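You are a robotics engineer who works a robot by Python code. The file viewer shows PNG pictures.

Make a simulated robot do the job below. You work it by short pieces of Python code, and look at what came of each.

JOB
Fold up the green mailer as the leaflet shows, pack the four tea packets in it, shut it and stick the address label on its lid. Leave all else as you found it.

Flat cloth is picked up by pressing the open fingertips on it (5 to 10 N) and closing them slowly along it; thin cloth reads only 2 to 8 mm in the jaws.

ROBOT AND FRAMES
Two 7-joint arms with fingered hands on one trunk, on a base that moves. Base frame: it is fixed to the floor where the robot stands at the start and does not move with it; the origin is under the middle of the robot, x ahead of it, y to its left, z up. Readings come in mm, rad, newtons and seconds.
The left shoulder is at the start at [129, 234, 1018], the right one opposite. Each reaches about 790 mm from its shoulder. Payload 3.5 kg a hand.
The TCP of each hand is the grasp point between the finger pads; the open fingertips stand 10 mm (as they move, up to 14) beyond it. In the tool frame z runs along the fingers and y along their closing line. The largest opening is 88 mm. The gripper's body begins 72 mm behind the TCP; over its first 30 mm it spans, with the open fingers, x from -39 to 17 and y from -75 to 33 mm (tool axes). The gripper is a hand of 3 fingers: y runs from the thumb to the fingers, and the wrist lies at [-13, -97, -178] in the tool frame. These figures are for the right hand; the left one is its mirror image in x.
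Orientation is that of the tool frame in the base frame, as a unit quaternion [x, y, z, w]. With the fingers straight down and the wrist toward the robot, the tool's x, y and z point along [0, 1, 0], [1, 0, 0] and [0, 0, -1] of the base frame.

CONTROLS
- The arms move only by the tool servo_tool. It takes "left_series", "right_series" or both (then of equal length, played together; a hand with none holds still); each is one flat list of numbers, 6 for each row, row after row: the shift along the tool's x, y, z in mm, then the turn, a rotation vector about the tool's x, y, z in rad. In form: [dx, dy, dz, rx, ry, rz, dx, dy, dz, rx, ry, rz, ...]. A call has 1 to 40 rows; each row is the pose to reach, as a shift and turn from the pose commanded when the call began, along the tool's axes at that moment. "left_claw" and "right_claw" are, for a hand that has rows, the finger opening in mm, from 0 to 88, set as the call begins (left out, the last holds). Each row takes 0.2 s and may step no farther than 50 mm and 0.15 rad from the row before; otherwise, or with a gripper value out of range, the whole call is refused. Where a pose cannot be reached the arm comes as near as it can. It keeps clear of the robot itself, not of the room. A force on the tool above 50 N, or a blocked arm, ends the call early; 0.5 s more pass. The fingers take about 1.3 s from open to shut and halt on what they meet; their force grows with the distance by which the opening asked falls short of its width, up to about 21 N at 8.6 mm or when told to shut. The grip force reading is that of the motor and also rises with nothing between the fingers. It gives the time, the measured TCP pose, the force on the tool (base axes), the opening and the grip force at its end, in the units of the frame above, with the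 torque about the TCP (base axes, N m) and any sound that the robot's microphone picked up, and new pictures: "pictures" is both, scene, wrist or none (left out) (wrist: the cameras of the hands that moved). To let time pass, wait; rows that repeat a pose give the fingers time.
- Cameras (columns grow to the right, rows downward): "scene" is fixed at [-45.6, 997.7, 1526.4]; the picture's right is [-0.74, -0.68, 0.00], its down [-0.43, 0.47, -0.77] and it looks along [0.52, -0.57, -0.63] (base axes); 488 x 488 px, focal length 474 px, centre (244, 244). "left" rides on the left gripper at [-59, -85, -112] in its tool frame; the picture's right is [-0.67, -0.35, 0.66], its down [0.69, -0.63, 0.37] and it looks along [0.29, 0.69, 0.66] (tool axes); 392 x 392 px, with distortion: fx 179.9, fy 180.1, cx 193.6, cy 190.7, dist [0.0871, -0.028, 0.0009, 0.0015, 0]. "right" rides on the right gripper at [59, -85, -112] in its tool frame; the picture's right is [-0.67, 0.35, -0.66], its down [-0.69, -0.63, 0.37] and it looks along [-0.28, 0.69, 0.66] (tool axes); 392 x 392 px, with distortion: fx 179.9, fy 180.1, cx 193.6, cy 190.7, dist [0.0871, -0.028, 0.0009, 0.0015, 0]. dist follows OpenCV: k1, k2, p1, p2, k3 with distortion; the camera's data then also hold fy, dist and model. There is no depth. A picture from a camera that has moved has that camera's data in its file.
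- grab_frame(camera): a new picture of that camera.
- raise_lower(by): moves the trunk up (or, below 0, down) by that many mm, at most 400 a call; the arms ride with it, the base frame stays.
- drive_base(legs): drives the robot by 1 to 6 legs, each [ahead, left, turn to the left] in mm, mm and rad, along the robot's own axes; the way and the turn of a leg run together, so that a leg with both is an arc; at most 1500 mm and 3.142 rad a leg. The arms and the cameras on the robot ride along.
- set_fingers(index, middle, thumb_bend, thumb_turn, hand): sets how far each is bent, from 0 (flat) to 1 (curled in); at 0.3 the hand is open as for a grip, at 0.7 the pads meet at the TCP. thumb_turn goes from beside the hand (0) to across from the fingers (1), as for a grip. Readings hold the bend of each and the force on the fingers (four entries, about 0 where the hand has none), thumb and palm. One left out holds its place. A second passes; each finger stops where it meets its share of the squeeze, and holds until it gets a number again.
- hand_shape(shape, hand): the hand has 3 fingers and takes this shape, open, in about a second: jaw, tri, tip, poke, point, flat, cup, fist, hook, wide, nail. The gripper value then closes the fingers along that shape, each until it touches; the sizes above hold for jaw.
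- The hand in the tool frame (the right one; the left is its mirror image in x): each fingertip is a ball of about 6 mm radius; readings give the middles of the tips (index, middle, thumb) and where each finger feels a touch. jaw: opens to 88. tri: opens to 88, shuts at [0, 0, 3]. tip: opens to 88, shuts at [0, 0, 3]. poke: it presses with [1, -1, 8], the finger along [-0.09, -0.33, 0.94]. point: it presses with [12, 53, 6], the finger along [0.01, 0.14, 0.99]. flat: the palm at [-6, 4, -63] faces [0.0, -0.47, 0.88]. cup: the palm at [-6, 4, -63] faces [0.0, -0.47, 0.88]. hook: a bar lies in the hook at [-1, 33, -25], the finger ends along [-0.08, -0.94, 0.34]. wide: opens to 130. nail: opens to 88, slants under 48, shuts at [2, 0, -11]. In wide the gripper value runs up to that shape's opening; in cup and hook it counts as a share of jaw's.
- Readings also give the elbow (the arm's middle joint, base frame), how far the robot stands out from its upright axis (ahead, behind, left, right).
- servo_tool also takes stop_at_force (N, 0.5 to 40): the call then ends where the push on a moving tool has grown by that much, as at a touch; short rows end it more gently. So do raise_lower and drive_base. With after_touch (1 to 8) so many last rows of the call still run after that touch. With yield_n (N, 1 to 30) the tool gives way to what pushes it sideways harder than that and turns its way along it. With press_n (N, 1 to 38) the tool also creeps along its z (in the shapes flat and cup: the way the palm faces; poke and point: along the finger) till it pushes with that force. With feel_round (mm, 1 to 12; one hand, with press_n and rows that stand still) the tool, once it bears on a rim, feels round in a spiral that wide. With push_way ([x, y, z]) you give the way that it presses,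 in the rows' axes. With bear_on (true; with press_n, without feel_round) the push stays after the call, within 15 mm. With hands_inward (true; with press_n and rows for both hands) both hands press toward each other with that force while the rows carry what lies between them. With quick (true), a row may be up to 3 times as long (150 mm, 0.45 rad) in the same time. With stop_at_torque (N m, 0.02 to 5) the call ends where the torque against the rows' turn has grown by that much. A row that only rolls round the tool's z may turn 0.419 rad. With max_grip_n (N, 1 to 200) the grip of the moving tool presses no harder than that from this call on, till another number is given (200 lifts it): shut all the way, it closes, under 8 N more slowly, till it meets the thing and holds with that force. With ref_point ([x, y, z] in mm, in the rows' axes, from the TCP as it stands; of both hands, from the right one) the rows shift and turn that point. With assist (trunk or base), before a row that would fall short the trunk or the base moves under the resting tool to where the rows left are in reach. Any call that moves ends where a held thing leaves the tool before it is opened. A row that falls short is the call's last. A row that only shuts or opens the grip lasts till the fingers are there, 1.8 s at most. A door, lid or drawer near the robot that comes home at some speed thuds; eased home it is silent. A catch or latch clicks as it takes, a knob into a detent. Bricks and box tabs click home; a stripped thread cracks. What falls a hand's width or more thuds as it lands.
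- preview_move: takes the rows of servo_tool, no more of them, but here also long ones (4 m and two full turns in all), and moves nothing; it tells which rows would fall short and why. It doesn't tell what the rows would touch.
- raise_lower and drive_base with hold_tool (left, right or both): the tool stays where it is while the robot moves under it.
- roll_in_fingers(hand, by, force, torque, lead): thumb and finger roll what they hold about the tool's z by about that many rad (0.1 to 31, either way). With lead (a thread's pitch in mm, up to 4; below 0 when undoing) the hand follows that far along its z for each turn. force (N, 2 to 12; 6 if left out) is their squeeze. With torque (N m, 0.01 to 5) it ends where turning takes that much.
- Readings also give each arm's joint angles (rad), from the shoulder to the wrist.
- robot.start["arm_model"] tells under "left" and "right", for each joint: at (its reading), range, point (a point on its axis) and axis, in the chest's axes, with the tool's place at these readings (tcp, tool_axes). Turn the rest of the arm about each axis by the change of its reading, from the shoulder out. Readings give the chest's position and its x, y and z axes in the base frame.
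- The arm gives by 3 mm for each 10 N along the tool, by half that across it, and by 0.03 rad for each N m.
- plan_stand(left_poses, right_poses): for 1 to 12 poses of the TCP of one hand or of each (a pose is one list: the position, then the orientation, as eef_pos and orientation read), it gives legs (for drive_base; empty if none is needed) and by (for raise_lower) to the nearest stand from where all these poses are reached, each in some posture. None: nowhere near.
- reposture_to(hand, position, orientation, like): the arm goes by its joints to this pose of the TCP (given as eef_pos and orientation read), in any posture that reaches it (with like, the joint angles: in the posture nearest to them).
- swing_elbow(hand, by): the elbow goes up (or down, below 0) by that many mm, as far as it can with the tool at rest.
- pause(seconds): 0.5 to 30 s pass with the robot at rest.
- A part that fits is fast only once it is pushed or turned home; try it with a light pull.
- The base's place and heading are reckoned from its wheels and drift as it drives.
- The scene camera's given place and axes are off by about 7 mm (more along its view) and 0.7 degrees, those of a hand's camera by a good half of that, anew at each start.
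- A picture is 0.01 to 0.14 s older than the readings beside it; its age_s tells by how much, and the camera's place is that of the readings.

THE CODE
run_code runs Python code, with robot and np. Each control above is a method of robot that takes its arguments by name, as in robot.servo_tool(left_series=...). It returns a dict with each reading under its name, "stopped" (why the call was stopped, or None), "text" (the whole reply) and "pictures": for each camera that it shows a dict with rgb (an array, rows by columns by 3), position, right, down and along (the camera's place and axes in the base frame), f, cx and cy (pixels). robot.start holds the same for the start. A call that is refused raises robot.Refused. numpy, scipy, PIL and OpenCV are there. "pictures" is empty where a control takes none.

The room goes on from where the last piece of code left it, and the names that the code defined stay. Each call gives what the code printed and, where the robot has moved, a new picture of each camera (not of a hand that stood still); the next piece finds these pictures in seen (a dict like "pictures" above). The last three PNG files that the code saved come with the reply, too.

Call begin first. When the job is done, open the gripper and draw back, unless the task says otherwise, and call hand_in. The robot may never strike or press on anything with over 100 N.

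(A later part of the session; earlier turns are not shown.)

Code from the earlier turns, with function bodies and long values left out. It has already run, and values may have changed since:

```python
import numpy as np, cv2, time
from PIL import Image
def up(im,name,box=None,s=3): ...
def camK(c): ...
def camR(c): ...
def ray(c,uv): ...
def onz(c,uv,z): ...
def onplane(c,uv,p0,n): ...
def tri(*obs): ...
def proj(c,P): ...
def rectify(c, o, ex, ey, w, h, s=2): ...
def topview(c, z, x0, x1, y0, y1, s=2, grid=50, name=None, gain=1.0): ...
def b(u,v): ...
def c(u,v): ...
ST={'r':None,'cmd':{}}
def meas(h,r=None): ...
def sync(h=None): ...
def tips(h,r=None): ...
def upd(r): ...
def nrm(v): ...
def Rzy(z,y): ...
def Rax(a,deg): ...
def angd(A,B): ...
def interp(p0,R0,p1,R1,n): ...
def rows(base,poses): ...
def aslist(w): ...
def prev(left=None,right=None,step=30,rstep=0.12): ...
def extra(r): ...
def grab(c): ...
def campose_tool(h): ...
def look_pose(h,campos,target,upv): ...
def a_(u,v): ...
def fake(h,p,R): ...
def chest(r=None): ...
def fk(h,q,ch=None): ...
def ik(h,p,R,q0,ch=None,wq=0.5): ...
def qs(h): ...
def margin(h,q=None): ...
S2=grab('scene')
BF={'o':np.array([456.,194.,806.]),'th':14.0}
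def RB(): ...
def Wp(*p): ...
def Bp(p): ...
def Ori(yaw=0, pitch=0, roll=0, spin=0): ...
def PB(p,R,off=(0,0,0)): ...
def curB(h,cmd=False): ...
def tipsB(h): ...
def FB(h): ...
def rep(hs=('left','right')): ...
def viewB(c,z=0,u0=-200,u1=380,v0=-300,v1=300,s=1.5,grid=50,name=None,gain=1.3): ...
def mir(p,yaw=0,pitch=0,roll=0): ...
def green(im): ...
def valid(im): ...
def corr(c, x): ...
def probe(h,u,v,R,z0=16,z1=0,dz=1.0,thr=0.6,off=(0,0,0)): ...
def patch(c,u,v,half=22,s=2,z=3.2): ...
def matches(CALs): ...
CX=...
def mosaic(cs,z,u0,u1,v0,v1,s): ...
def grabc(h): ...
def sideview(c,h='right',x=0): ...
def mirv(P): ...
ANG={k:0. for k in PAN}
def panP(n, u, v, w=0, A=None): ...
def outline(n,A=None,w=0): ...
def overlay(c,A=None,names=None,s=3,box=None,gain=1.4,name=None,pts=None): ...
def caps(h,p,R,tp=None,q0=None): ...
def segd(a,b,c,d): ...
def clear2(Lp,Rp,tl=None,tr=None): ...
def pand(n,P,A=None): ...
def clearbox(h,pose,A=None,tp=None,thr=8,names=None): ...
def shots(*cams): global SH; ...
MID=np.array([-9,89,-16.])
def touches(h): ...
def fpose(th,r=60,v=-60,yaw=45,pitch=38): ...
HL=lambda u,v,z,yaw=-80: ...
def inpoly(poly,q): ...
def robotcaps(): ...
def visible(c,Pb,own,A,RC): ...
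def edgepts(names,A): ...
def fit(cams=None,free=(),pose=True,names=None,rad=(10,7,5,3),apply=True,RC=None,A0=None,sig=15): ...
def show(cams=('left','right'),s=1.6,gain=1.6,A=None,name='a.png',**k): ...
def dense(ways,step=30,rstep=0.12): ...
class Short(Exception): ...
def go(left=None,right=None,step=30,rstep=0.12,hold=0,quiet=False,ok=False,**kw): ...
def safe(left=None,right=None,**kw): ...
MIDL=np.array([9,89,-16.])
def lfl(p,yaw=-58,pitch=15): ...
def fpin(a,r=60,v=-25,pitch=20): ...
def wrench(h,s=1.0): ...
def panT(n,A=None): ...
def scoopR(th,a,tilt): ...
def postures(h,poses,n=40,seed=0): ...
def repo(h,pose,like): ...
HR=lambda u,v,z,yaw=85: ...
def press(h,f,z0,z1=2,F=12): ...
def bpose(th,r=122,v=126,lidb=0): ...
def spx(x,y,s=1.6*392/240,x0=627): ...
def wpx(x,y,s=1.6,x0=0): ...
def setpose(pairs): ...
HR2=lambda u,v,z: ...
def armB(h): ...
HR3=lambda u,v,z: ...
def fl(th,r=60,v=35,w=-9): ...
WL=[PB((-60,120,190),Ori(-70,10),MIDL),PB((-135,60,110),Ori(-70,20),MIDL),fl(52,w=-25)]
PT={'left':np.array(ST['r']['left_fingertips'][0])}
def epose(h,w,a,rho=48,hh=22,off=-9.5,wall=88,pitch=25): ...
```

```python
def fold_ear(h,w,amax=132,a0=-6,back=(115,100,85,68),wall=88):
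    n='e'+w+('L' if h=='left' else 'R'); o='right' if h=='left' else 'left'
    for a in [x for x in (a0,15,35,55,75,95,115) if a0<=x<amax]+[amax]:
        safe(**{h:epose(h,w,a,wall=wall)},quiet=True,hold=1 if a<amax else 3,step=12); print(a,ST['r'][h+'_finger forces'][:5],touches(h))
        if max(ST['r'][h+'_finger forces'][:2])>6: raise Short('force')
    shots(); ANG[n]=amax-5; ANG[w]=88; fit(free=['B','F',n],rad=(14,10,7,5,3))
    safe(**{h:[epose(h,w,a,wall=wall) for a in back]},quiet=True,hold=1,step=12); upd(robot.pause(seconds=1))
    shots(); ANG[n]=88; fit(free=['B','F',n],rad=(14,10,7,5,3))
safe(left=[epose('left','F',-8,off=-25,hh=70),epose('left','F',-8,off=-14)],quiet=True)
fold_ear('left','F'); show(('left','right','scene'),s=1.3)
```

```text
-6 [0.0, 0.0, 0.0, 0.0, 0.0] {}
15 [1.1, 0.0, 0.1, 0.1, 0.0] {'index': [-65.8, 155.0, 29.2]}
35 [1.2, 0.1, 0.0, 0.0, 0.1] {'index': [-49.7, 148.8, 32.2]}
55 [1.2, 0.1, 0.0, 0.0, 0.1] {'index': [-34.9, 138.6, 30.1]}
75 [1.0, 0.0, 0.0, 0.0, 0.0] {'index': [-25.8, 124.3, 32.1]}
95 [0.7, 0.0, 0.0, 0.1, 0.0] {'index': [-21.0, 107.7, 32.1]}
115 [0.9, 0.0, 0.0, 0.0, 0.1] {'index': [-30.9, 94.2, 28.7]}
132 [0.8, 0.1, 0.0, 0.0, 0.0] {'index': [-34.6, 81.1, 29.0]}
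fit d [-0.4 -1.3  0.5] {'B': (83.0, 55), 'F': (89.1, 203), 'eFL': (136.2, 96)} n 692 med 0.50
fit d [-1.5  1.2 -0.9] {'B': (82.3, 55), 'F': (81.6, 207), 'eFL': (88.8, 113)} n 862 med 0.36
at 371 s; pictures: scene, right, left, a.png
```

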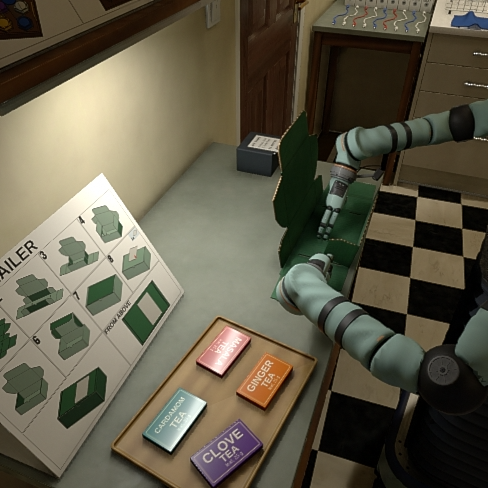

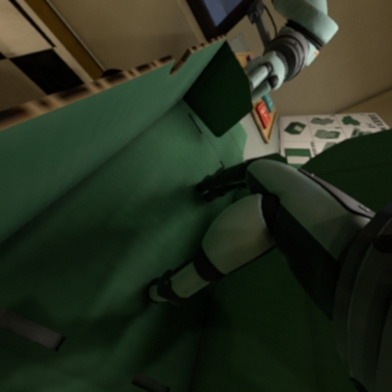

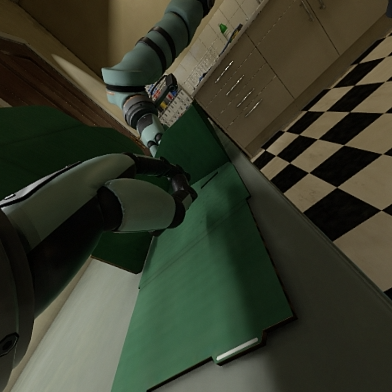

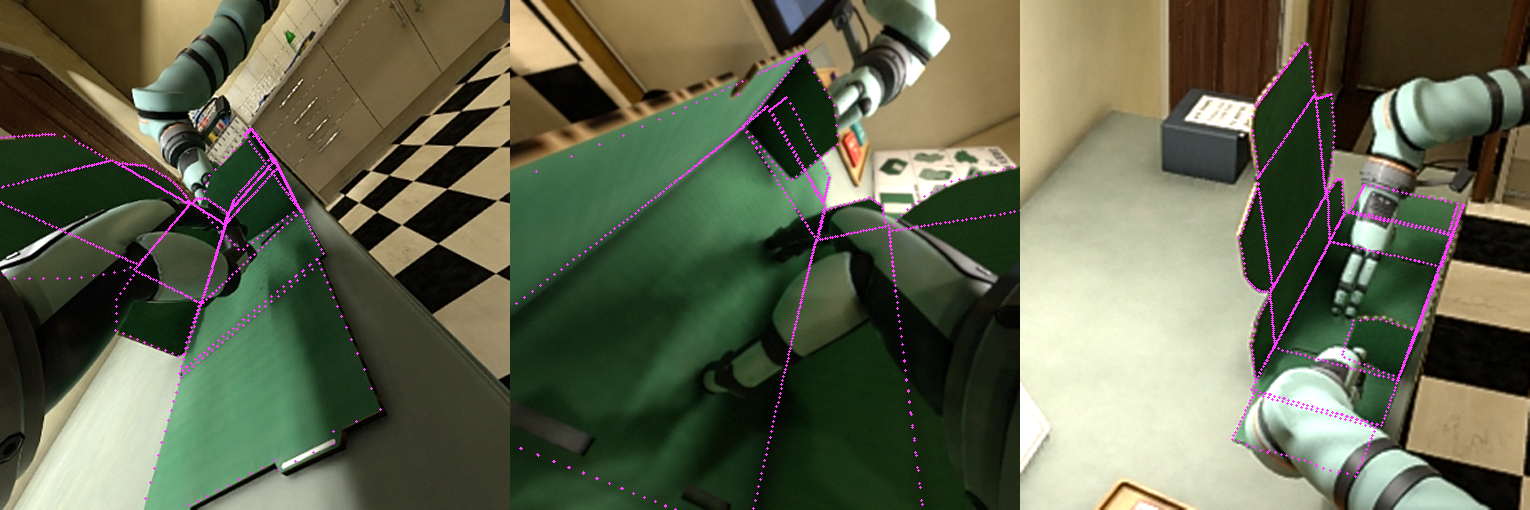

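```python
safe(left=PB((0,195,45),Ori(-90,25),PT['left']),quiet=True)
r=upd(robot.raise_lower(by=-60,hold_tool='both')); sync('left'); rep()
ST['cmd']['right']=(meas('right')[0]-[0,0,3],meas('right')[1])
p0=epose('left','B',-6,wall=82,off=-14)
safe(left=[(p0[0]+RB()@[0,45,10],p0[1]),p0],quiet=True)
fold_ear('left','B',amax=131,wall=86); show(('left','right','scene'),s=1.3)
```

```text
L [  9.5 242.8  29.8] err [0. 0. 0.] 0.000 F [ 0.6 -0.  -0.5] w 0.0 ff [0.0, 0.0, 0.0, 0.0, 0.0, 0.0] jm 0.33 tips [[-1.0, 195.0, 53.0], [18.0, 268.0, 72.0], [-5.0, 229.0, 61.0]]
R [  8.4 -19.    9.7] err [ 0.4 -0.2  6.7] 0.011 F [ 0.8 -2.3 13.2] w 76.3 ff [0.1, 2.4, 0.0, 0.0, 10.8, 0.0] jm 0.94 tips [[5.0, 30.0, 8.0], [19.0, 30.0, 9.0], [8.0, -69.0, 9.0]]
-6 [0.0, 0.0, 0.1, 0.1, 0.0] {}
15 [0.9, 0.1, 0.0, 0.0, 0.0] {'index': [62.3, 154.7, 26.1]}
35 [1.5, 0.1, 0.1, 0.0, 0.0] {'index': [46.5, 150.2, 26.7]}
55 [1.2, 0.0, 0.0, 0.0, 0.0] {'index': [30.9, 137.4, 29.9]}
75 [1.2, 0.1, 0.1, 0.1, 0.0] {'index': [22.9, 122.7, 31.8]}
95 [1.1, 0.1, 0.1, 0.0, 0.0] {'index': [25.6, 106.8, 31.5]}
115 [0.9, 0.0, 0.0, 0.0, 0.1] {'index': [26.5, 89.5, 30.0]}
131 [1.1, 0.0, 0.0, 0.0, 0.1] {'index': [31.1, 78.7, 29.3]}
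fit d [ 0.1 -0.9  0.2] {'B': (91.0, 43), 'F': (79.7, 148), 'eBL': (101.6, 40)} n 733 med 0.41
fit d [0.9 0.  0.1] {'B': (89.8, 41), 'F': (80.0, 146), 'eBL': (94.5, 71)} n 809 med 0.42
at 393 s; pictures: scene, left, a.png
```

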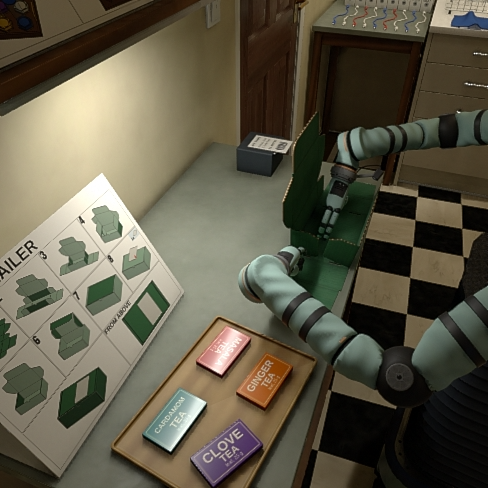

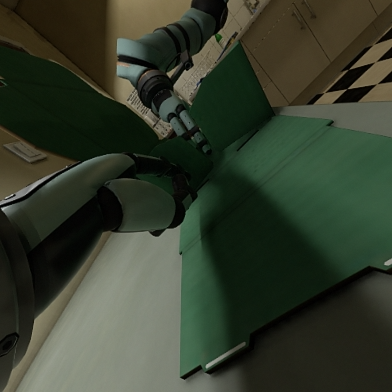

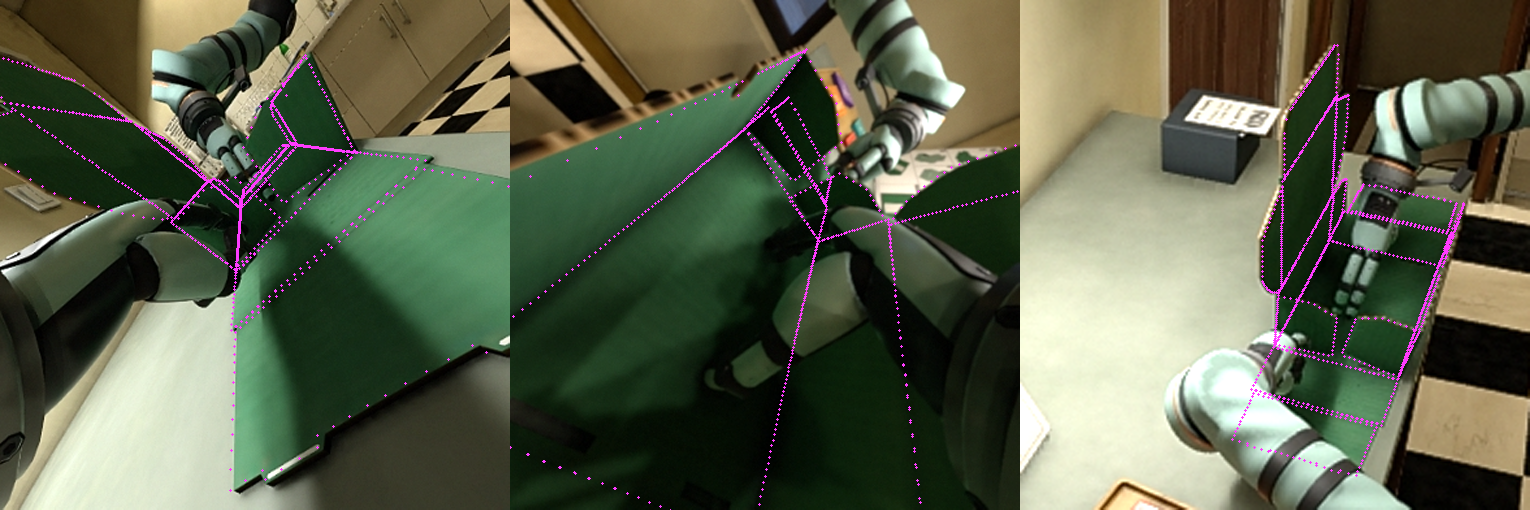

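```python
safe(left=[PB((10,170,60),Ori(-90,25),PT['left']),PB((0,200,130),Ori(-85,10),PT['left'])],quiet=True)
safe(right=[PB((5,-20,110),Ori(88,1.5,-8)),PB((-10,-200,130),Ori(85,10))],quiet=True,right_claw=88)
upd(robot.hand_shape(shape='jaw',hand='left')); upd(robot.hand_shape(shape='point',hand='right')); upd(robot.pause(seconds=0.7))
PT['right']=np.array(ST['r']['right_fingertips'][0]); print(ST['r']['right_fingertips'])
shots(); fit(free=['B','F','eBL','eFL','lid','dL','dR'])
HL3=lambda u,v,z: PB((u,v,z),Ori(-88,1.5,6))
print(clearbox('left',HL3(5,20,11)))
safe(left=[PB((0,60,130),Ori(-88,1.5,6)),HL3(5,20,100),HL3(5,20,18)],quiet=True,left_claw=84)
press('left',lambda z:HL3(5,20,z),13,F=12)
for w in 'FB': print(prev(right=[epose('right',w,-8,off=-25,hh=70)]+[epose('right',w,a) for a in (-5,30,60,90,130)]).split('\n')[0])
show(('left','right','scene'),s=1.3)
```

```text
[[12.4, 52.6, -1.0], [-8.4, -6.4, -47.9], [15.0, 26.1, -22.0]]
fit d [-2.3  0.1 -0.2] {'B': (90.8, 52), 'F': (81.7, 210), 'eBL': (92.0, 67), 'eFL': (85.6, 98), 'lid': (-5.8, 8), 'dL': (-3.4, 50), 'dR': (-2.2, 72)} n 1227 med 0.44
[('thumb', 'base', -1), ('index', 'base', -1), ('middle', 'base', 0)]
L [ 4.7 20.2 10. ] err [-0.3  0.2  5. ] 0.004 F [-1.8  2.9 12.6] w 83.5 ff [1.4, 6.1, 0.0, 0.0, 5.4, 0.0] jm 0.85 tips [[1.0, -26.0, 8.0], [16.0, -28.0, 9.0], [4.0, 71.0, 8.0]]
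every row is in reach
right hand would fall short: row 5, 6, 7, 8, 9, 10 (row 5: the arm is stretched; short by 21.0 mm and 0.052 rad; another posture of the arm reaches the last pose; with assist the robot looks for a place from which the rows are in reach)
at 414 s; pictures: scene, right, left, a.png
```

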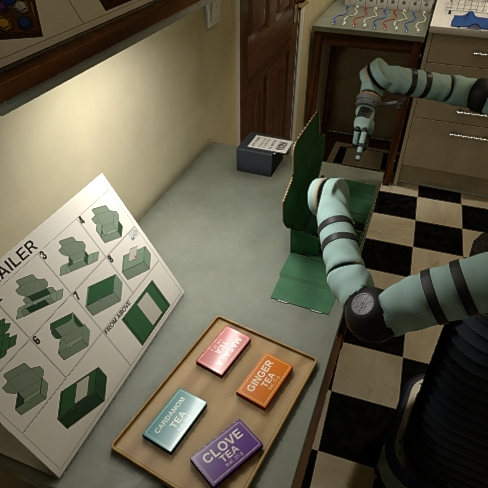

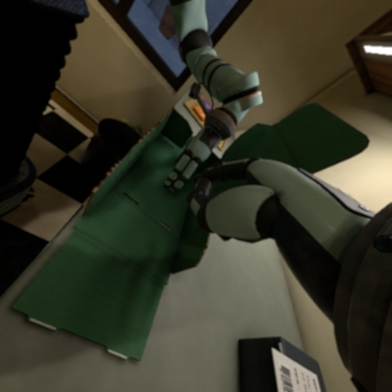

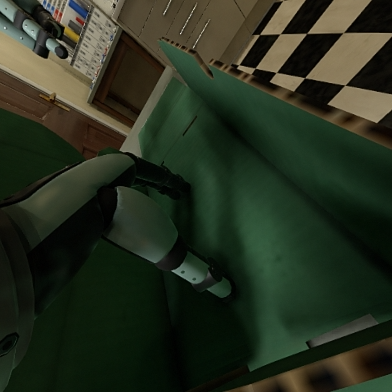

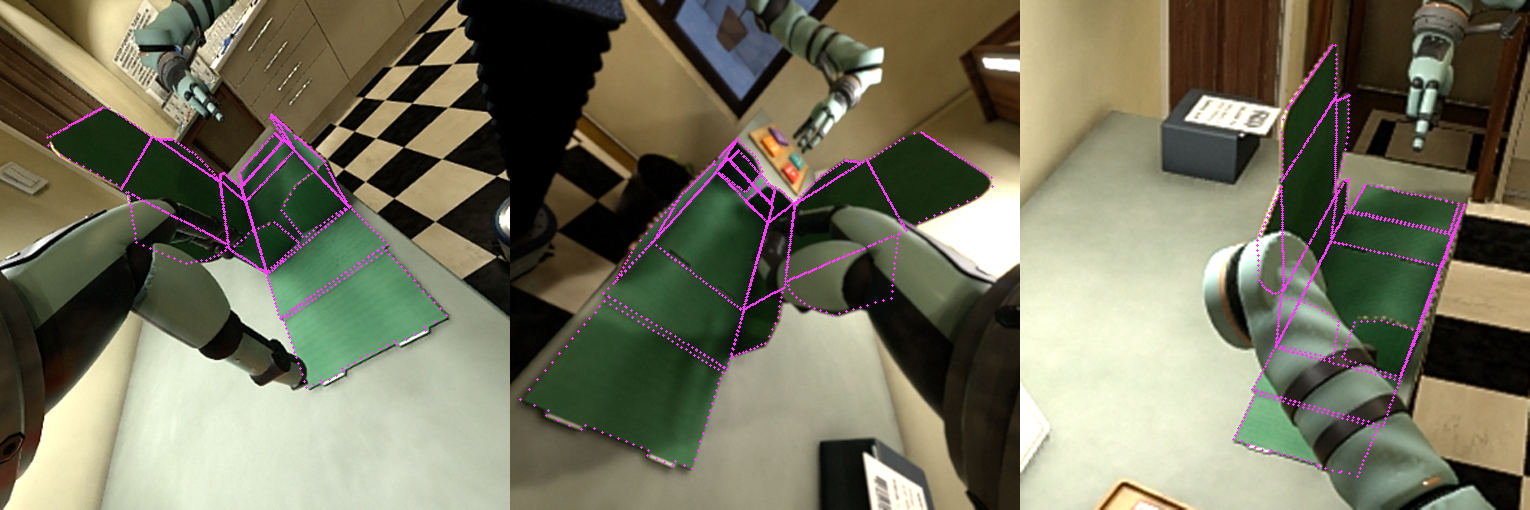

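```python
safe(right=[PB((-80,-200,120),Ori(75,20),PT['right']),epose('right','F',-8,off=-25,hh=70,wall=82),epose('right','F',-8,off=-14,wall=82)],quiet=True)
fold_ear('right','F',amax=132,wall=87)
safe(right=PB((0,-195,45),Ori(88,25),PT['right']),quiet=True)
r=upd(robot.raise_lower(by=-50,hold_tool='both')); sync('right'); rep()
ST['cmd']['left']=(meas('left')[0]-[0,0,4],meas('left')[1])
p0=epose('right','B',-6,wall=88,off=-14)
print(prev(right=[(p0[0]+RB()@[0,-45,10],p0[1]),p0]+[epose('right','B',a) for a in (30,60,90,130)]))
```

```text
-6 [0.1, 0.0, 0.0, 0.0, 0.0] {}
15 [1.1, 0.0, 0.1, 0.0, 0.1] {'index': [-61.7, -154.7, 21.0]}
35 [1.3, 0.0, 0.1, 0.0, 0.1] {'index': [-45.3, -149.7, 19.8]}
55 [0.8, 0.0, 0.1, 0.0, 0.0] {'index': [-31.5, -140.1, 20.7]}
75 [0.7, 0.0, 0.1, 0.0, 0.0] {'index': [-21.7, -123.2, 20.9]}
95 [0.8, 0.0, 0.0, 0.1, 0.1] {'index': [-16.9, -107.1, 22.5]}
115 [0.9, 0.0, 0.1, 0.0, 0.1] {'index': [-28.3, -92.7, 21.4]}
132 [0.9, 0.0, 0.0, 0.0, 0.0] {'index': [-31.3, -79.6, 21.1]}
fit d [ 0.5 -0.7 -0.1] {'B': (91.3, 36), 'F': (84.4, 105), 'eFR': (132.4, 103)} n 622 med 0.48
fit d [1.  1.3 0.2] {'B': (91.5, 25), 'F': (83.6, 183), 'eFR': (90.7, 100)} n 751 med 0.42
L [ 2.3 19.4  8.3] err [-1.2  0.   3.3] 0.005 F [-0.7  1.5 12.1] w 79.2 ff [1.7, 4.4, 0.0, 0.0, 5.8, 0.1] jm 0.68 tips [[-1.0, -28.0, 7.0], [14.0, -28.0, 9.0], [1.0, 70.0, 6.0]]
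R [  13.5 -241.    16.4] err [0. 0. 0.] 0.000 F [ 0.2 -0.4  0.4] w 80.6 ff [0.0, 0.0, 0.0, 0.0, 0.0, 0.0] jm 0.14 tips [[4.0, -193.0, 40.0], [21.0, -268.0, 57.0], [-1.0, -227.0, 48.0]]
right hand would fall short: row 3, 4, 5, 6 (row 3: the arm is stretched; short by 5.0 mm and 0.017 rad; another posture of the arm reaches the last pose; with assist the robot looks for a place from which the rows are in reach)
right fingertips at the last pose, as now bent (base frame): [[481.0, 104.0, 826.0], [514.0, 35.0, 844.0], [485.0, 70.0, 834.0]]
at 431 s; pictures: scene, right, left
```

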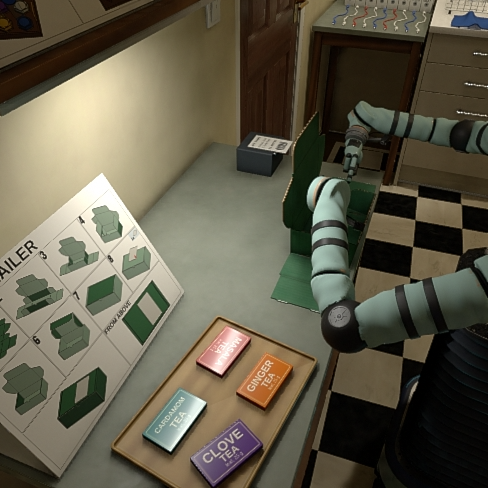

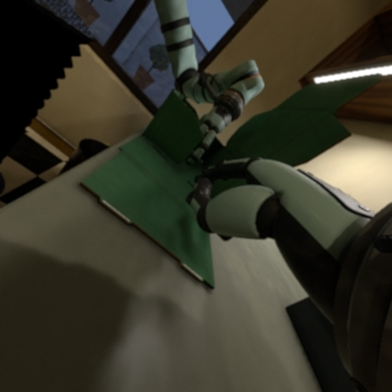

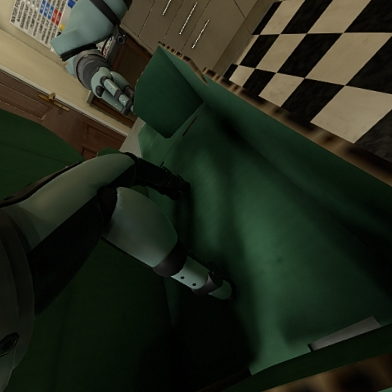

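```python
print(qs('right'))
def epose(h,w,a,rho=48,hh=22,off=-9.5,wall=88,pitch=25):
    s=1 if h=='left' else -1; n='e'+w+('L' if s>0 else 'R')
    p=panP(n,(70+hh)*(1 if w=='B' else -1),s*(110.5+rho),off,{w:wall,n:a})
    yaw=np.interp(a,[0,130],[-72,-100] if w=='F' else [-92,-80])
    return PB(p,Ori(s*yaw,pitch),PT[h])
p0=epose('right','B',-5,wall=89,off=-13)
safe(right=[(p0[0]+RB()@[0,-35,8],p0[1]),p0],quiet=True)
fold_ear('right','B',amax=128,wall=89,a0=-4)
safe(right=[PB((10,-170,60),Ori(88,25),PT['right']),PB((-10,-200,130),Ori(80,5),PT['right'])],quiet=True)
shots(); fit(free=['B','F','eBL','eFL','eBR','eFR','lid','dL','dR']); show(('left','right','scene'),s=1.3)
```

```text
[ 0.908  0.993 -0.426  1.265  2.726 -1.782 -0.874]
right hand would fall short: row 3 (row 3: the arm is stretched; short by 5.0 mm and 0.0 rad; another posture of the arm reaches the last pose; with assist the robot looks for a place from which the rows are in reach)
right fingertips at the last pose, as now bent (base frame): [[562.0, 59.0, 824.0], [608.0, -1.0, 843.0], [572.0, 27.0, 833.0]]
Traceback (most recent call last):
  File "code59", line 9, in <module>
    safe(right=[(p0[0]+RB()@[0,-35,8],p0[1]),p0],quiet=True)
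    ~~~~^^^^^^^^^^^^^^^^^^^^^^^^^^^^^^^^^^^^^^^^^^^^^^^^^^^^
  File "code31", line 24, in safe
    if 'every row' not in t: print(t); raise Short('preview')
                                       ^^^^^^^^^^^^^^^^^^^^^^
Short: preview
at 431 s; pictures: scene
```

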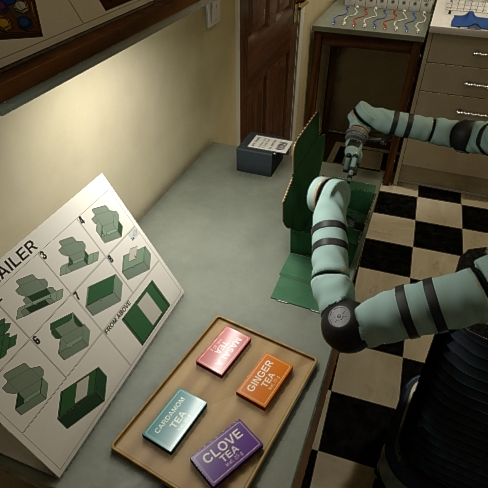

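```python
r=upd(robot.raise_lower(by=-30,hold_tool='both')); sync('right'); rep()
ST['cmd']['left']=(meas('left')[0]-[0,0,4],meas('left')[1])
epose.__defaults__=(48,22,-9.5,88,18)
p0=epose('right','B',-5,wall=89,off=-13)
safe(right=[(p0[0]+RB()@[0,-33,8],p0[1]),p0],quiet=True)
fold_ear('right','B',amax=128,wall=89,a0=-4)
safe(right=[PB((10,-170,60),Ori(88,20),PT['right']),PB((-10,-200,130),Ori(80,5),PT['right'])],quiet=True)
shots(); fit(free=['B','F','eBL','eFL','eBR','eFR','lid','dL','dR']); show(('left','right','scene'),s=1.3)
```

```text
L [ 2.1 19.5  8.4] err [-0.2  0.1  4.1] 0.002 F [ 0.5  0.2 10.8] w 79.2 ff [1.7, 4.3, 0.0, 0.1, 5.6, 0.0] jm 0.59 tips [[-1.0, -28.0, 7.0], [14.0, -28.0, 9.0], [1.0, 70.0, 6.0]]
R [  13.1 -242.9   16.7] err [0. 0. 0.] 0.000 F [0.4 1.  0.5] w 80.6 ff [0.0, 0.0, 0.0, 0.0, 0.0, 0.0] jm 0.10 tips [[3.0, -194.0, 40.0], [21.0, -270.0, 57.0], [-1.0, -228.0, 48.0]]
-4 [0.0, 0.0, 0.0, 0.2, 0.1] {}
15 [0.5, 0.1, 0.0, 0.0, 0.0] {'index': [62.5, -162.1, 34.9]}
35 [1.5, 0.0, 0.0, 0.0, 0.1] {'index': [46.9, -149.2, 20.6]}
55 [0.8, 0.0, 0.0, 0.0, 0.0] {'index': [32.4, -136.6, 20.3]}
75 [1.1, 0.0, 0.1, 0.0, 0.0] {'index': [22.3, -125.4, 22.1]}
95 [1.1, 0.0, 0.0, 0.0, 0.0] {'index': [24.3, -106.9, 23.1]}
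115 [1.1, 0.0, 0.0, 0.0, 0.1] {'index': [25.0, -89.6, 22.8]}
128 [0.9, 0.0, 0.0, 0.1, 0.1] {'index': [28.8, -81.2, 23.5]}
fit d [-1.3 -1.4 -0.2] {'B': (92.9, 28), 'F': (84.7, 138), 'eBR': (102.6, 23)} n 665 med 0.50
fit d [1.6 1.2 0. ] {'B': (91.9, 18), 'F': (83.3, 140), 'eBR': (88.7, 36)} n 709 med 0.44
fit d [0.1 0.5 0.2] {'B': (88.6, 37), 'F': (83.5, 165), 'eBL': (93.8, 53), 'eFL': (86.9, 41), 'eBR': (84.6, 39), 'eFR': (87.9, 111), 'lid': (-1.5, 8), 'dL': (-0.2, 72), 'dR': (1.8, 46)} n 842 med 0.44
at 446 s; pictures: scene, right, a.png
```

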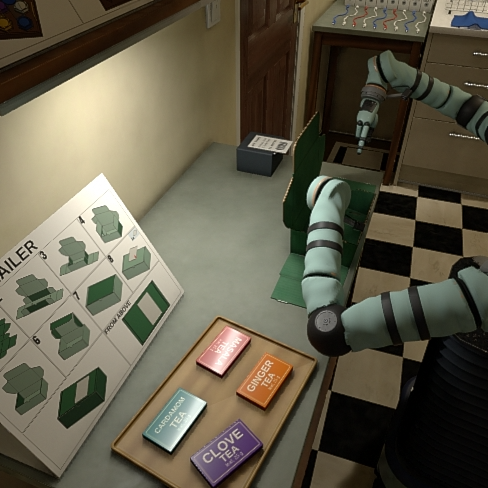

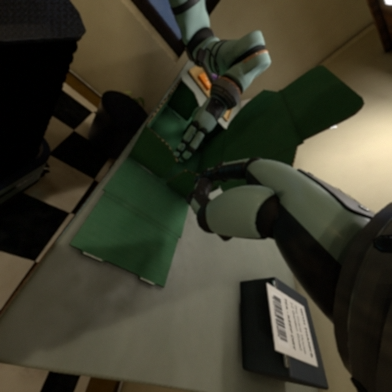

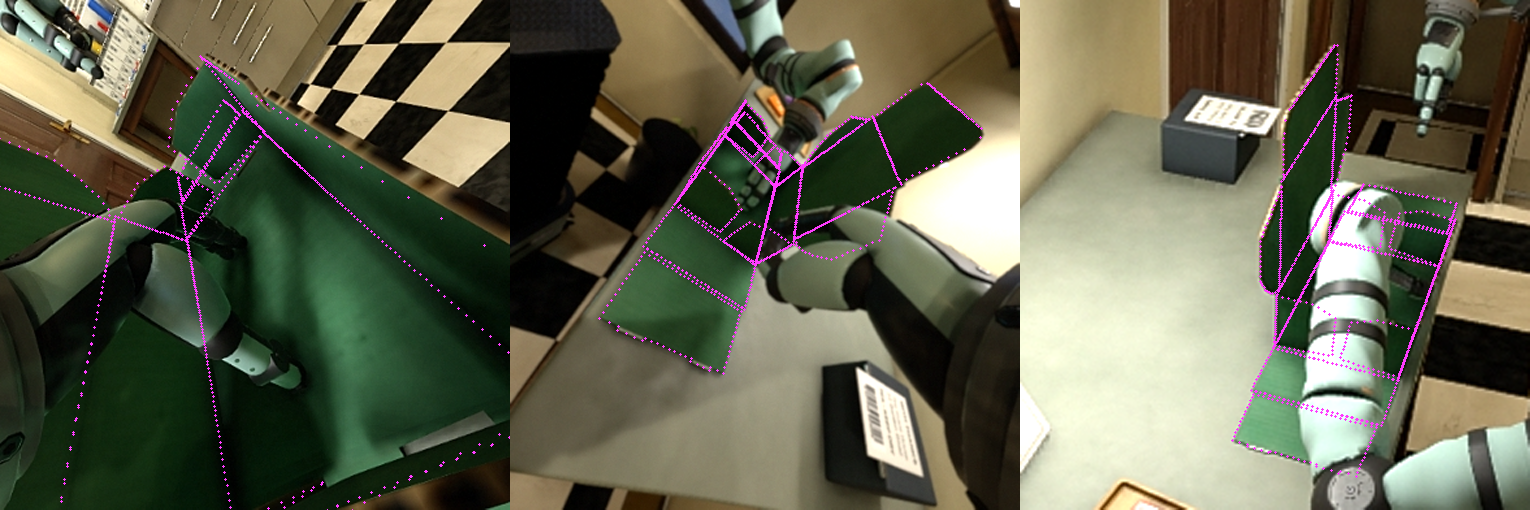

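```python
c_=corr(S2,CX['scene']); EDGE=[onz(c_,((x+.5)/4-.5+170,(y+.5)/4-.5+90),800) for x,y in ((668,955),(712,830),(830,420))]
print([Bp(p).round() for p in EDGE],BF)
r=upd(robot.raise_lower(by=130,hold_tool='both')); sync('right'); rep()
ST['cmd']['left']=(meas('left')[0]-[0,0,3.5],meas('left')[1])
print([Bp(fk(h,qs(h))[2][1]).round() for h in ('left','right')],ST['r']['trunk travel left (down, up)'])
upd(robot.hand_shape(shape='flat',hand='right'))
shots()
viewB(SH['right'],0,-160,120,-380,-60,s=2.5,grid=20,name='a.png',gain=1.8);
```

```text
[array([-90., 293.,   0.]), array([-91., 199.,   0.]), array([ -78., -224.,    0.])] {'o': array([426.133, 176.525, 800.   ]), 'th': np.float64(20.32343454464529)}
L [ 1.7 19.   8.3] err [-0.  -0.1  3.9] 0.005 F [-1.  -0.1 14.5] w 79.1 ff [1.5, 5.7, 0.0, 0.0, 7.2, 0.1] jm 0.87 tips [[-2.0, -28.0, 7.0], [14.0, -29.0, 9.0], [0.0, 70.0, 6.0]]
R [  -8.7 -253.8  122.7] err [0. 0. 0.] 0.000 F [-0.6 -1.1  0.5] w 0.0 ff [0.0, 0.1, 0.1, 0.0, 0.0, 0.0] jm 0.54 tips [[-11.0, -200.0, 127.0], [-2.0, -266.0, 170.0], [-19.0, -227.0, 147.0]]
[array([-415.,  293.,  359.]), array([-467., -181.,  357.])] [-237.0, 218.0]
at 450 s; pictures: scene, right, a.png
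```

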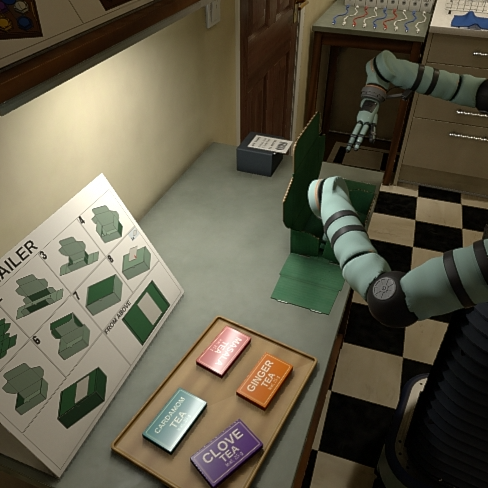

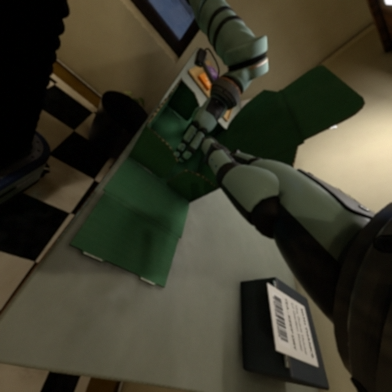

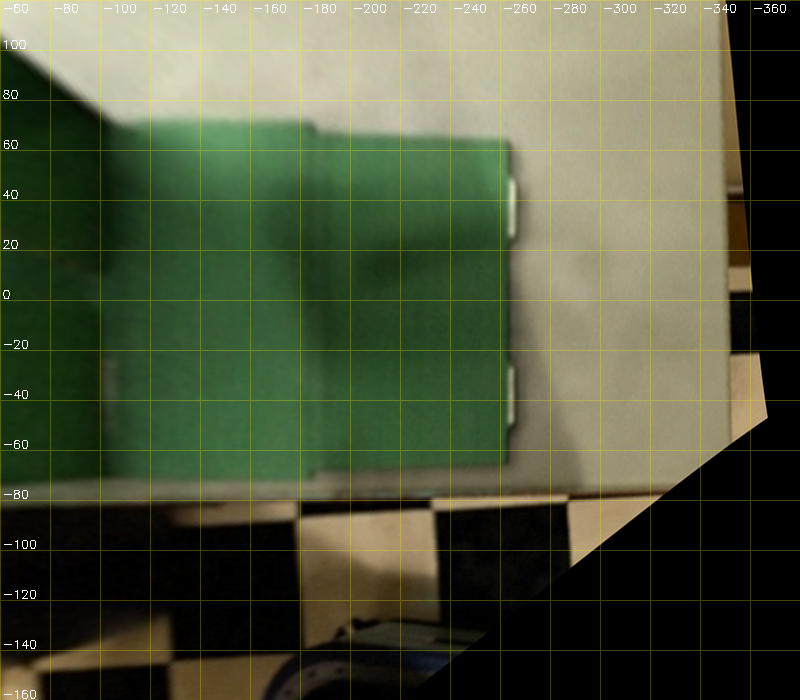

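```python
def drag(h,du,dv,dth=0,step=10):
    p,R=ST['cmd'][h]; Rz=Rax([0,0,1],dth); o2=Wp(du,dv,0)
    safe(**{h:(o2+Rz@(p-BF['o']),Rz@R)},step=step,rstep=0.04,hold=1)
    BF['o']=o2; BF['th']+=dth
drag('left',-42,0,1.5)
shots(); fit(free=['B','F','eBR','eFR'],rad=(14,10,7,5,3)); print([Bp(p).round() for p in EDGE])
def spose(h,a,r=60,w=-9,u=None,pitch=None):
    s=1 if h=='left' else -1; n='S'+('L' if s>0 else 'R')
    u=np.interp(a,[25,70],[-57,-5]) if u is None else u
    yaw=np.interp(a,[0,25,70],[45,55,82]); pt=np.interp(a,[10,70],[38,25]) if pitch is None else pitch
    return PB(panP(n,u,s*(113+r),w,{n:a}),Ori(-s*yaw,pt),MIDL if s>0 else MID)
for a in (0,15,30,50,70,90): print(a,clear2(ST['cmd']['left'],spose('right',a))[0::2],clearbox('right',spose('right',a),dict(ANG,SR=a)))
WR=[PB((-95,-200,70),Ori(60,25),MID),PB((-95,-185,-14),Ori(45,38),MID),spose('right',0,w=-16)]
print(prev(right=WR+[spose('right',a) for a in (0,25,50,70,90)]))
```

```text
L [-36.8  18.8   9. ] err [ 4.  -0.2  4.2] 0.010 F [ 4.  -0.2 13. ] w 79.3 ff [1.6, 5.2, 0.0, 0.1, 6.0, 0.1] jm 0.84 tips [[-37.0, -29.0, 7.0], [-23.0, -30.0, 10.0], [-35.0, 69.0, 7.0]]
fit d [ 9.   0.3 -0.6] {'B': (87.6, 55), 'F': (84.8, 154), 'eBR': (90.6, 61), 'eFR': (91.6, 98)} n 898 med 0.54
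[array([-52., 293.,   0.]), array([-55., 199.,   0.]), array([ -48., -224.,    0.])]
0 ([(136, 'index', 'middle'), (137, 'index', 'index')], [(38, 'thenar'), (-60, 'cam')], np.float64(0.0), 'jm', 0.63) [('index', 'SR', 2), ('middle', 'SR', -4), ('middle', 'TR', -2), ('middle', 'IR', 1)]
15 ([(136, 'index', 'middle'), (140, 'index', 'index')], [(38, 'thenar'), (-41, 'cam')], np.float64(0.0), 'jm', 0.58) [('index', 'SR', 2), ('middle', 'SR', -2), ('middle', 'TR', 0), ('middle', 'IR', 2)]
30 ([(132, 'index', 'middle'), (136, 'middle', 'middle')], [(38, 'thenar'), (-13, 'cam')], np.float64(0.0), 'jm', 0.53) [('index', 'SR', -2), ('middle', 'SR', -2), ('middle', 'TR', 3), ('middle', 'IR', 4)]
50 ([(121, 'index', 'middle'), (122, 'middle', 'middle')], [(38, 'thenar'), (21, 'cam')], np.float64(0.0), 'jm', 0.54) [('index', 'SR', 0), ('index', 'TR', 7), ('middle', 'SR', -2), ('middle', 'TR', 5)]
70 ([(106, 'middle', 'middle'), (108, 'index', 'middle')], [(38, 'thenar'), (48, 'thenar')], np.float64(0.0), 'jm', 0.48) [('index', 'SR', 4), ('middle', 'SR', -2), ('middle', 'TR', 8)]
90 ([(88, 'middle', 'middle'), (92, 'index', 'middle')], [(38, 'thenar'), (55, 'thenar')], np.float64(0.0), 'jm', 0.52) [('index', 'SR', 5), ('middle', 'eBR', 7), ('middle', 'eFR', 4), ('middle', 'SR', -2), ('middle', 'TR', 8)]
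every row is in reach
right fingertips at the last pose, as now bent (base frame): [[418.0, 37.0, 866.0], [435.0, 50.0, 866.0], [404.0, -5.0, 868.0]]
at 451 s; pictures: scene, right, left
```

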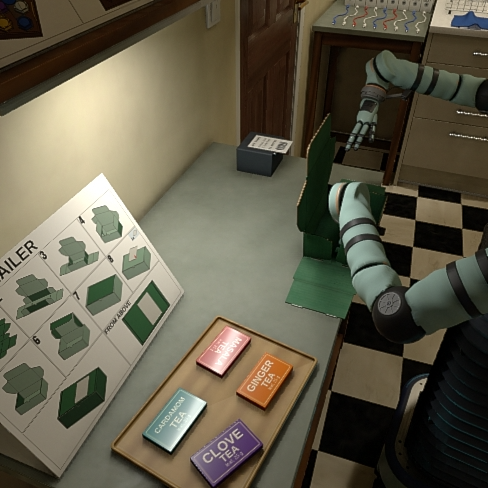

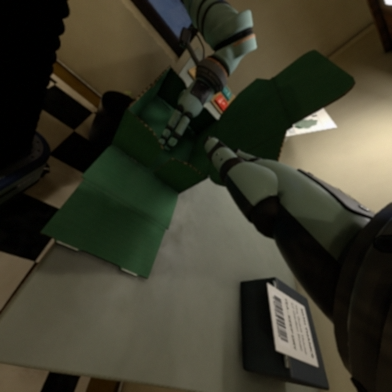

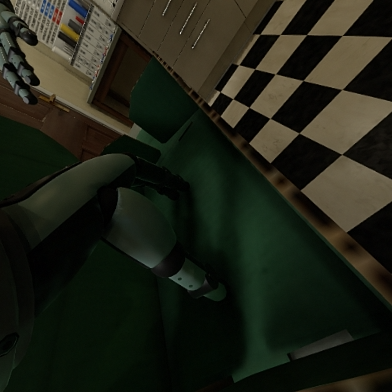

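```python
def nudge(h,d,**kw):
    p,R=ST['cmd'][h]; return go(**{h:(p+RB()@np.array(d,float),R)},**kw)
drag('left',-8,0); nudge('left',[5,0,0],hold=1)
shots(); fit(free=['B','F']); print([Bp(p).round() for p in EDGE])
WR=[PB((-95,-200,70),Ori(60,25),MID),PB((-95,-185,-14),Ori(45,38),MID),spose('right',0,w=-16)]
safe(right=WR[:2],quiet=True); safe(right=WR[2],step=12)
for a in (5,15,25,35,45,55,65,75):
    safe(right=spose('right',a),quiet=True,hold=1,step=12); print(a,ST['r']['right_finger forces'][:2],touches('right'),ST['r']['left_finger forces'][:5])
    if max(ST['r']['right_finger forces'])>7: break
shots(); ANG.update(SR=a-3); fit(free=['B','F','eBR','eFR','SR','IR'],rad=(14,10,7,5,3)); show(('left','right','scene'),s=1.3,gain=2)
```

```text
L [-12.2  18.9   9.5] err [3.4 0.3 4.7] 0.009 F [ 4.8  0.6 13.3] w 79.3 ff [1.6, 5.7, 0.0, 0.1, 6.2, 0.0] jm 0.81 tips [[-14.0, -29.0, 8.0], [1.0, -30.0, 11.0], [-10.0, 70.0, 9.0]]
L [-1.9 17.4  9.7] err [ 0.7 -1.2  4.9] 0.013 F [-1.9  0.9 13.2] w 79.2 ff [1.6, 5.3, 0.0, 0.0, 6.3, 0.1] jm 0.83 tips [[-5.0, -30.0, 7.0], [9.0, -31.0, 10.0], [-1.0, 68.0, 7.0]]
fit d [ 3.6  0.5 -0.2] {'B': (87.7, 57), 'F': (83.2, 161)} n 907 med 0.49
[array([-49., 293.,   0.]), array([-51., 199.,   0.]), array([ -43., -224.,    0.])]
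R [-106.2 -208.6  -78.4] err [-0.2  0.7  2. ] 0.005 F [ 0.6  0.3 -0.3] w 0.0 ff [0.0, 0.0, 0.0, 0.0, 0.0, 0.1] jm 0.76 tips [[-78.0, -166.0, -12.0], [-57.0, -172.0, -11.0], [-121.0, -175.0, -19.0]]
5 [0.1, 0.7] {'middle': [-68.2, -183.2, 10.7]} [1.5, 5.0, 0.0, 0.0, 6.5]
15 [0.7, 0.8] {'index': [-70.6, -166.6, 11.2], 'middle': [-60.4, -173.9, 12.2]} [1.5, 5.3, 0.1, 0.0, 6.2]
25 [0.0, 2.1] {'middle': [-59.9, -170.8, 31.1]} [1.5, 5.4, 0.0, 0.1, 6.3]
35 [0.0, 1.8] {'middle': [-45.2, -160.9, 35.2]} [1.4, 5.4, 0.0, 0.0, 6.0]
45 [0.0, 2.1] {'middle': [-33.1, -155.2, 42.3]} [1.5, 5.5, 0.1, 0.1, 5.9]
55 [0.1, 1.6] {'middle': [-22.1, -148.3, 54.8]} [1.5, 5.5, 0.0, 0.0, 6.1]
65 [0.0, 1.4] {'middle': [-11.6, -140.6, 58.2]} [1.5, 5.8, 0.0, 0.0, 6.2]
75 [0.0, 1.4] {'middle': [-6.4, -130.2, 63.8]} [1.5, 5.8, 0.0, 0.0, 6.1]
fit d [-0.3 -1.3  0.3] {'B': (88.2, 35), 'F': (83.7, 172), 'eBR': (93.2, 20), 'eFR': (116.9, 70), 'SR': (81.2, 55), 'IR': (-5.9, 114)} n 799 med 0.43
at 466 s; pictures: scene, right, left, a.png
```

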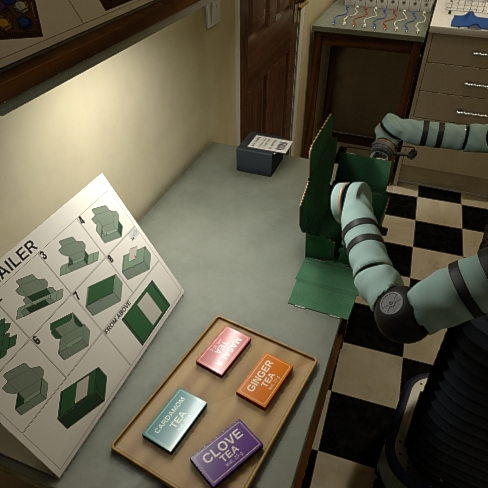

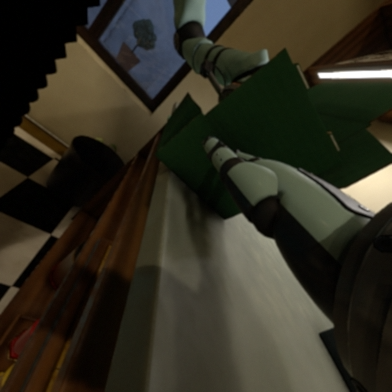

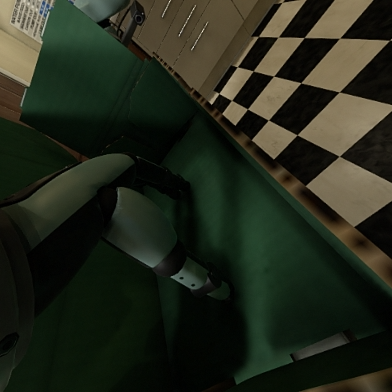

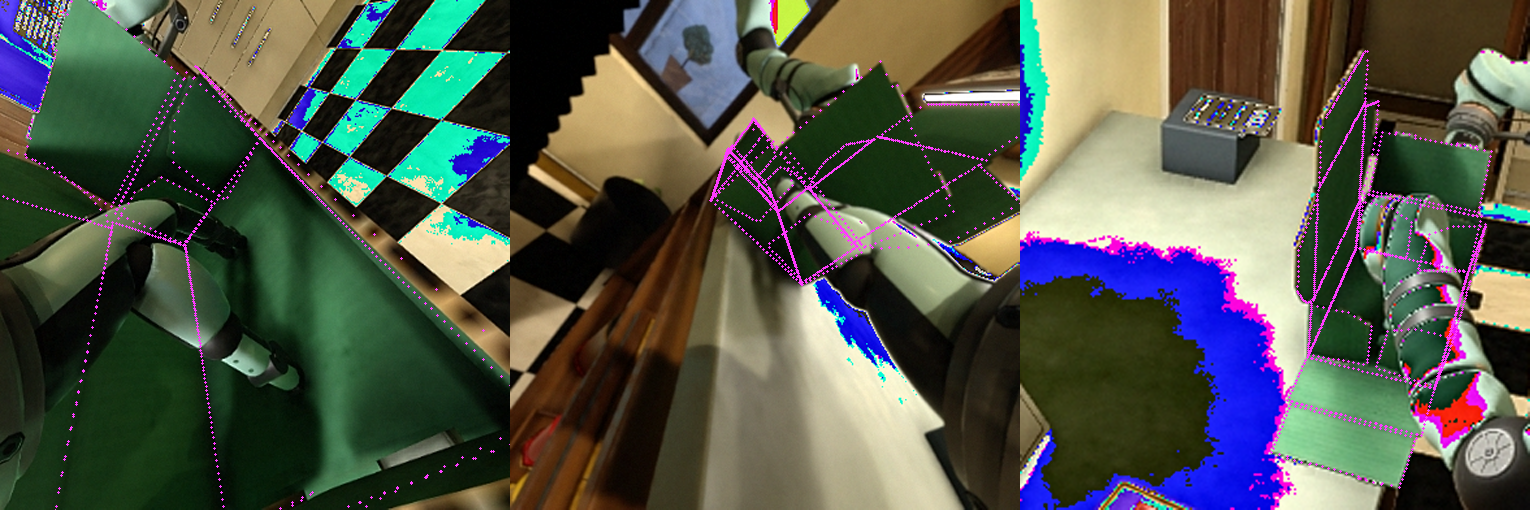

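```python
_overlay=overlay
def overlay(c,A=None,names=None,s=3,box=None,gain=1.4,name=None,pts=None):
    c=dict(c); c['rgb']=(255*(c['rgb']/255.)**(1/gain)).astype(np.uint8)
    return _overlay(c,A,names,s,box,1.0,name,pts)
safe(right=[spose('right',a,u=-5,pitch=25) for a in (65,55,42)],quiet=True,hold=2,step=12); print(ST['r']['right_finger forces'][:2])
p_,R_=curB('left',True)
safe(left=[PB(p_+[0,0,25],R_),HL3(5,52,35)],quiet=True,left_claw=54)
ANG.update(SR=52,IR=0,TR=0,eFR=90,eBR=90)
shots(); fit(free=['B','F','SR'],rad=(14,10,7,5,3))
safe(left=HL3(5,52,18),quiet=True); press('left',lambda z:HL3(5,52,z),14,F=12)
shots(); fit(free=['B','F','SR','eFR','eBR'],sig=3); show(('left','scene'),s=2,gain=1.7,names=[])
```

```text
[0.0, 0.0]
L [-4.2 22.3 28.1] err [0. 0. 0.] 0.000 F [0.1 0.2 1. ] w 49.8 ff [0.0, 0.1, 0.0, 0.1, 0.0, 0.0] jm 0.80 tips [[-7.0, -7.0, 25.0], [6.0, -11.0, 26.0], [-5.0, 52.0, 25.0]]
  stopped: stopped in row 3 (left hand): the held thing left the tool; the commanded pose is now the measured one ['stopped in row 3 (left hand): the held thing left the tool; the commanded pose is now the measured one']
Traceback (most recent call last):
  File "code64", line 8, in <module>
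    safe(left=[PB(p_+[0,0,25],R_),HL3(5,52,35)],quiet=True,left_claw=54)
    ~~~~^^^^^^^^^^^^^^^^^^^^^^^^^^^^^^^^^^^^^^^^^^^^^^^^^^^^^^^^^^^^^^^^
  File "code31", line 25, in safe
    return go(left,right,**kw)
  File "code31", line 20, in go
    if bad and not ok: raise Short(str(r['stopped']))
                       ^^^^^^^^^^^^^^^^^^^^^^^^^^^^^^
Short: stopped in row 3 (left hand): the held thing left the tool; the commanded pose is now the measured one
at 469 s; pictures: scene, right, left
```

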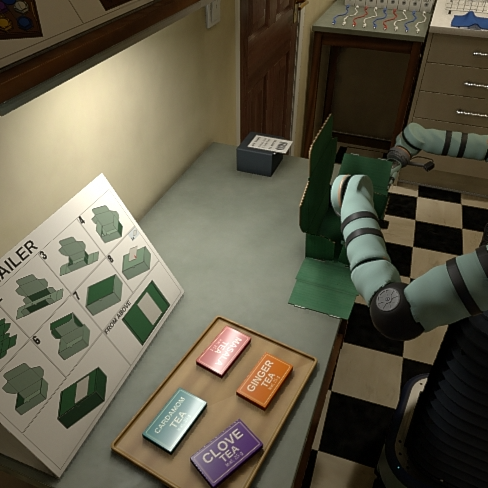

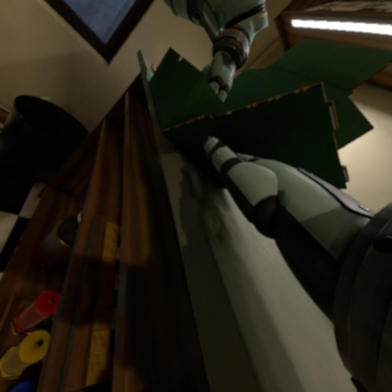

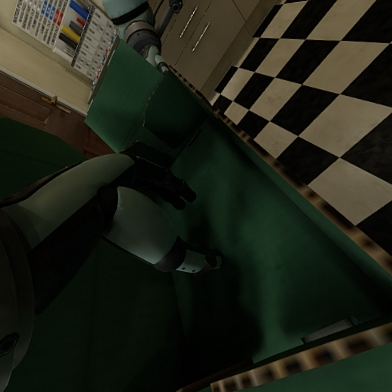

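```python
safe(left=[HL3(5,52,30)],quiet=True)
ANG.update(SR=52,IR=0,TR=0,eFR=90,eBR=90)
shots(); fit(free=['B','F','SR'],rad=(14,10,7,5,3))
safe(left=HL3(5,52,18),quiet=True); press('left',lambda z:HL3(5,52,z),14,F=12)
shots(); fit(free=['B','F','SR','eFR','eBR'],sig=3)
a1=overlay(SH['left'],s=4,box=(70,30,250,210),gain=1.9,names=[]);a2=overlay(SH['left'],s=4,box=(70,30,250,210),gain=1.9)
Image.fromarray(np.hstack([a1,a2])).save('a.png')
```

```text
fit d [ 1.3 -0.9  0.1] {'B': (88.1, 19), 'F': (83.0, 182), 'SR': (46.6, 61)} n 946 med 0.47
L [ 5.3 51.  13.1] err [ 0.3 -1.   5.1] 0.012 F [-0.7 -1.  14.5] w 55.6 ff [0.1, 0.0, 0.0, 0.0, 14.0, 0.0] jm 0.83 tips [[1.0, 18.0, 9.0], [15.0, 19.0, 11.0], [4.0, 85.0, 9.0]]
fit d [ 0. -0.  0.] {'B': (87.9, 12), 'F': (82.8, 181), 'SR': (46.1, 62), 'eFR': (89.6, 83), 'eBR': (90.6, 24)} n 947 med 0.48
at 474 s; pictures: scene, left, a.png
```

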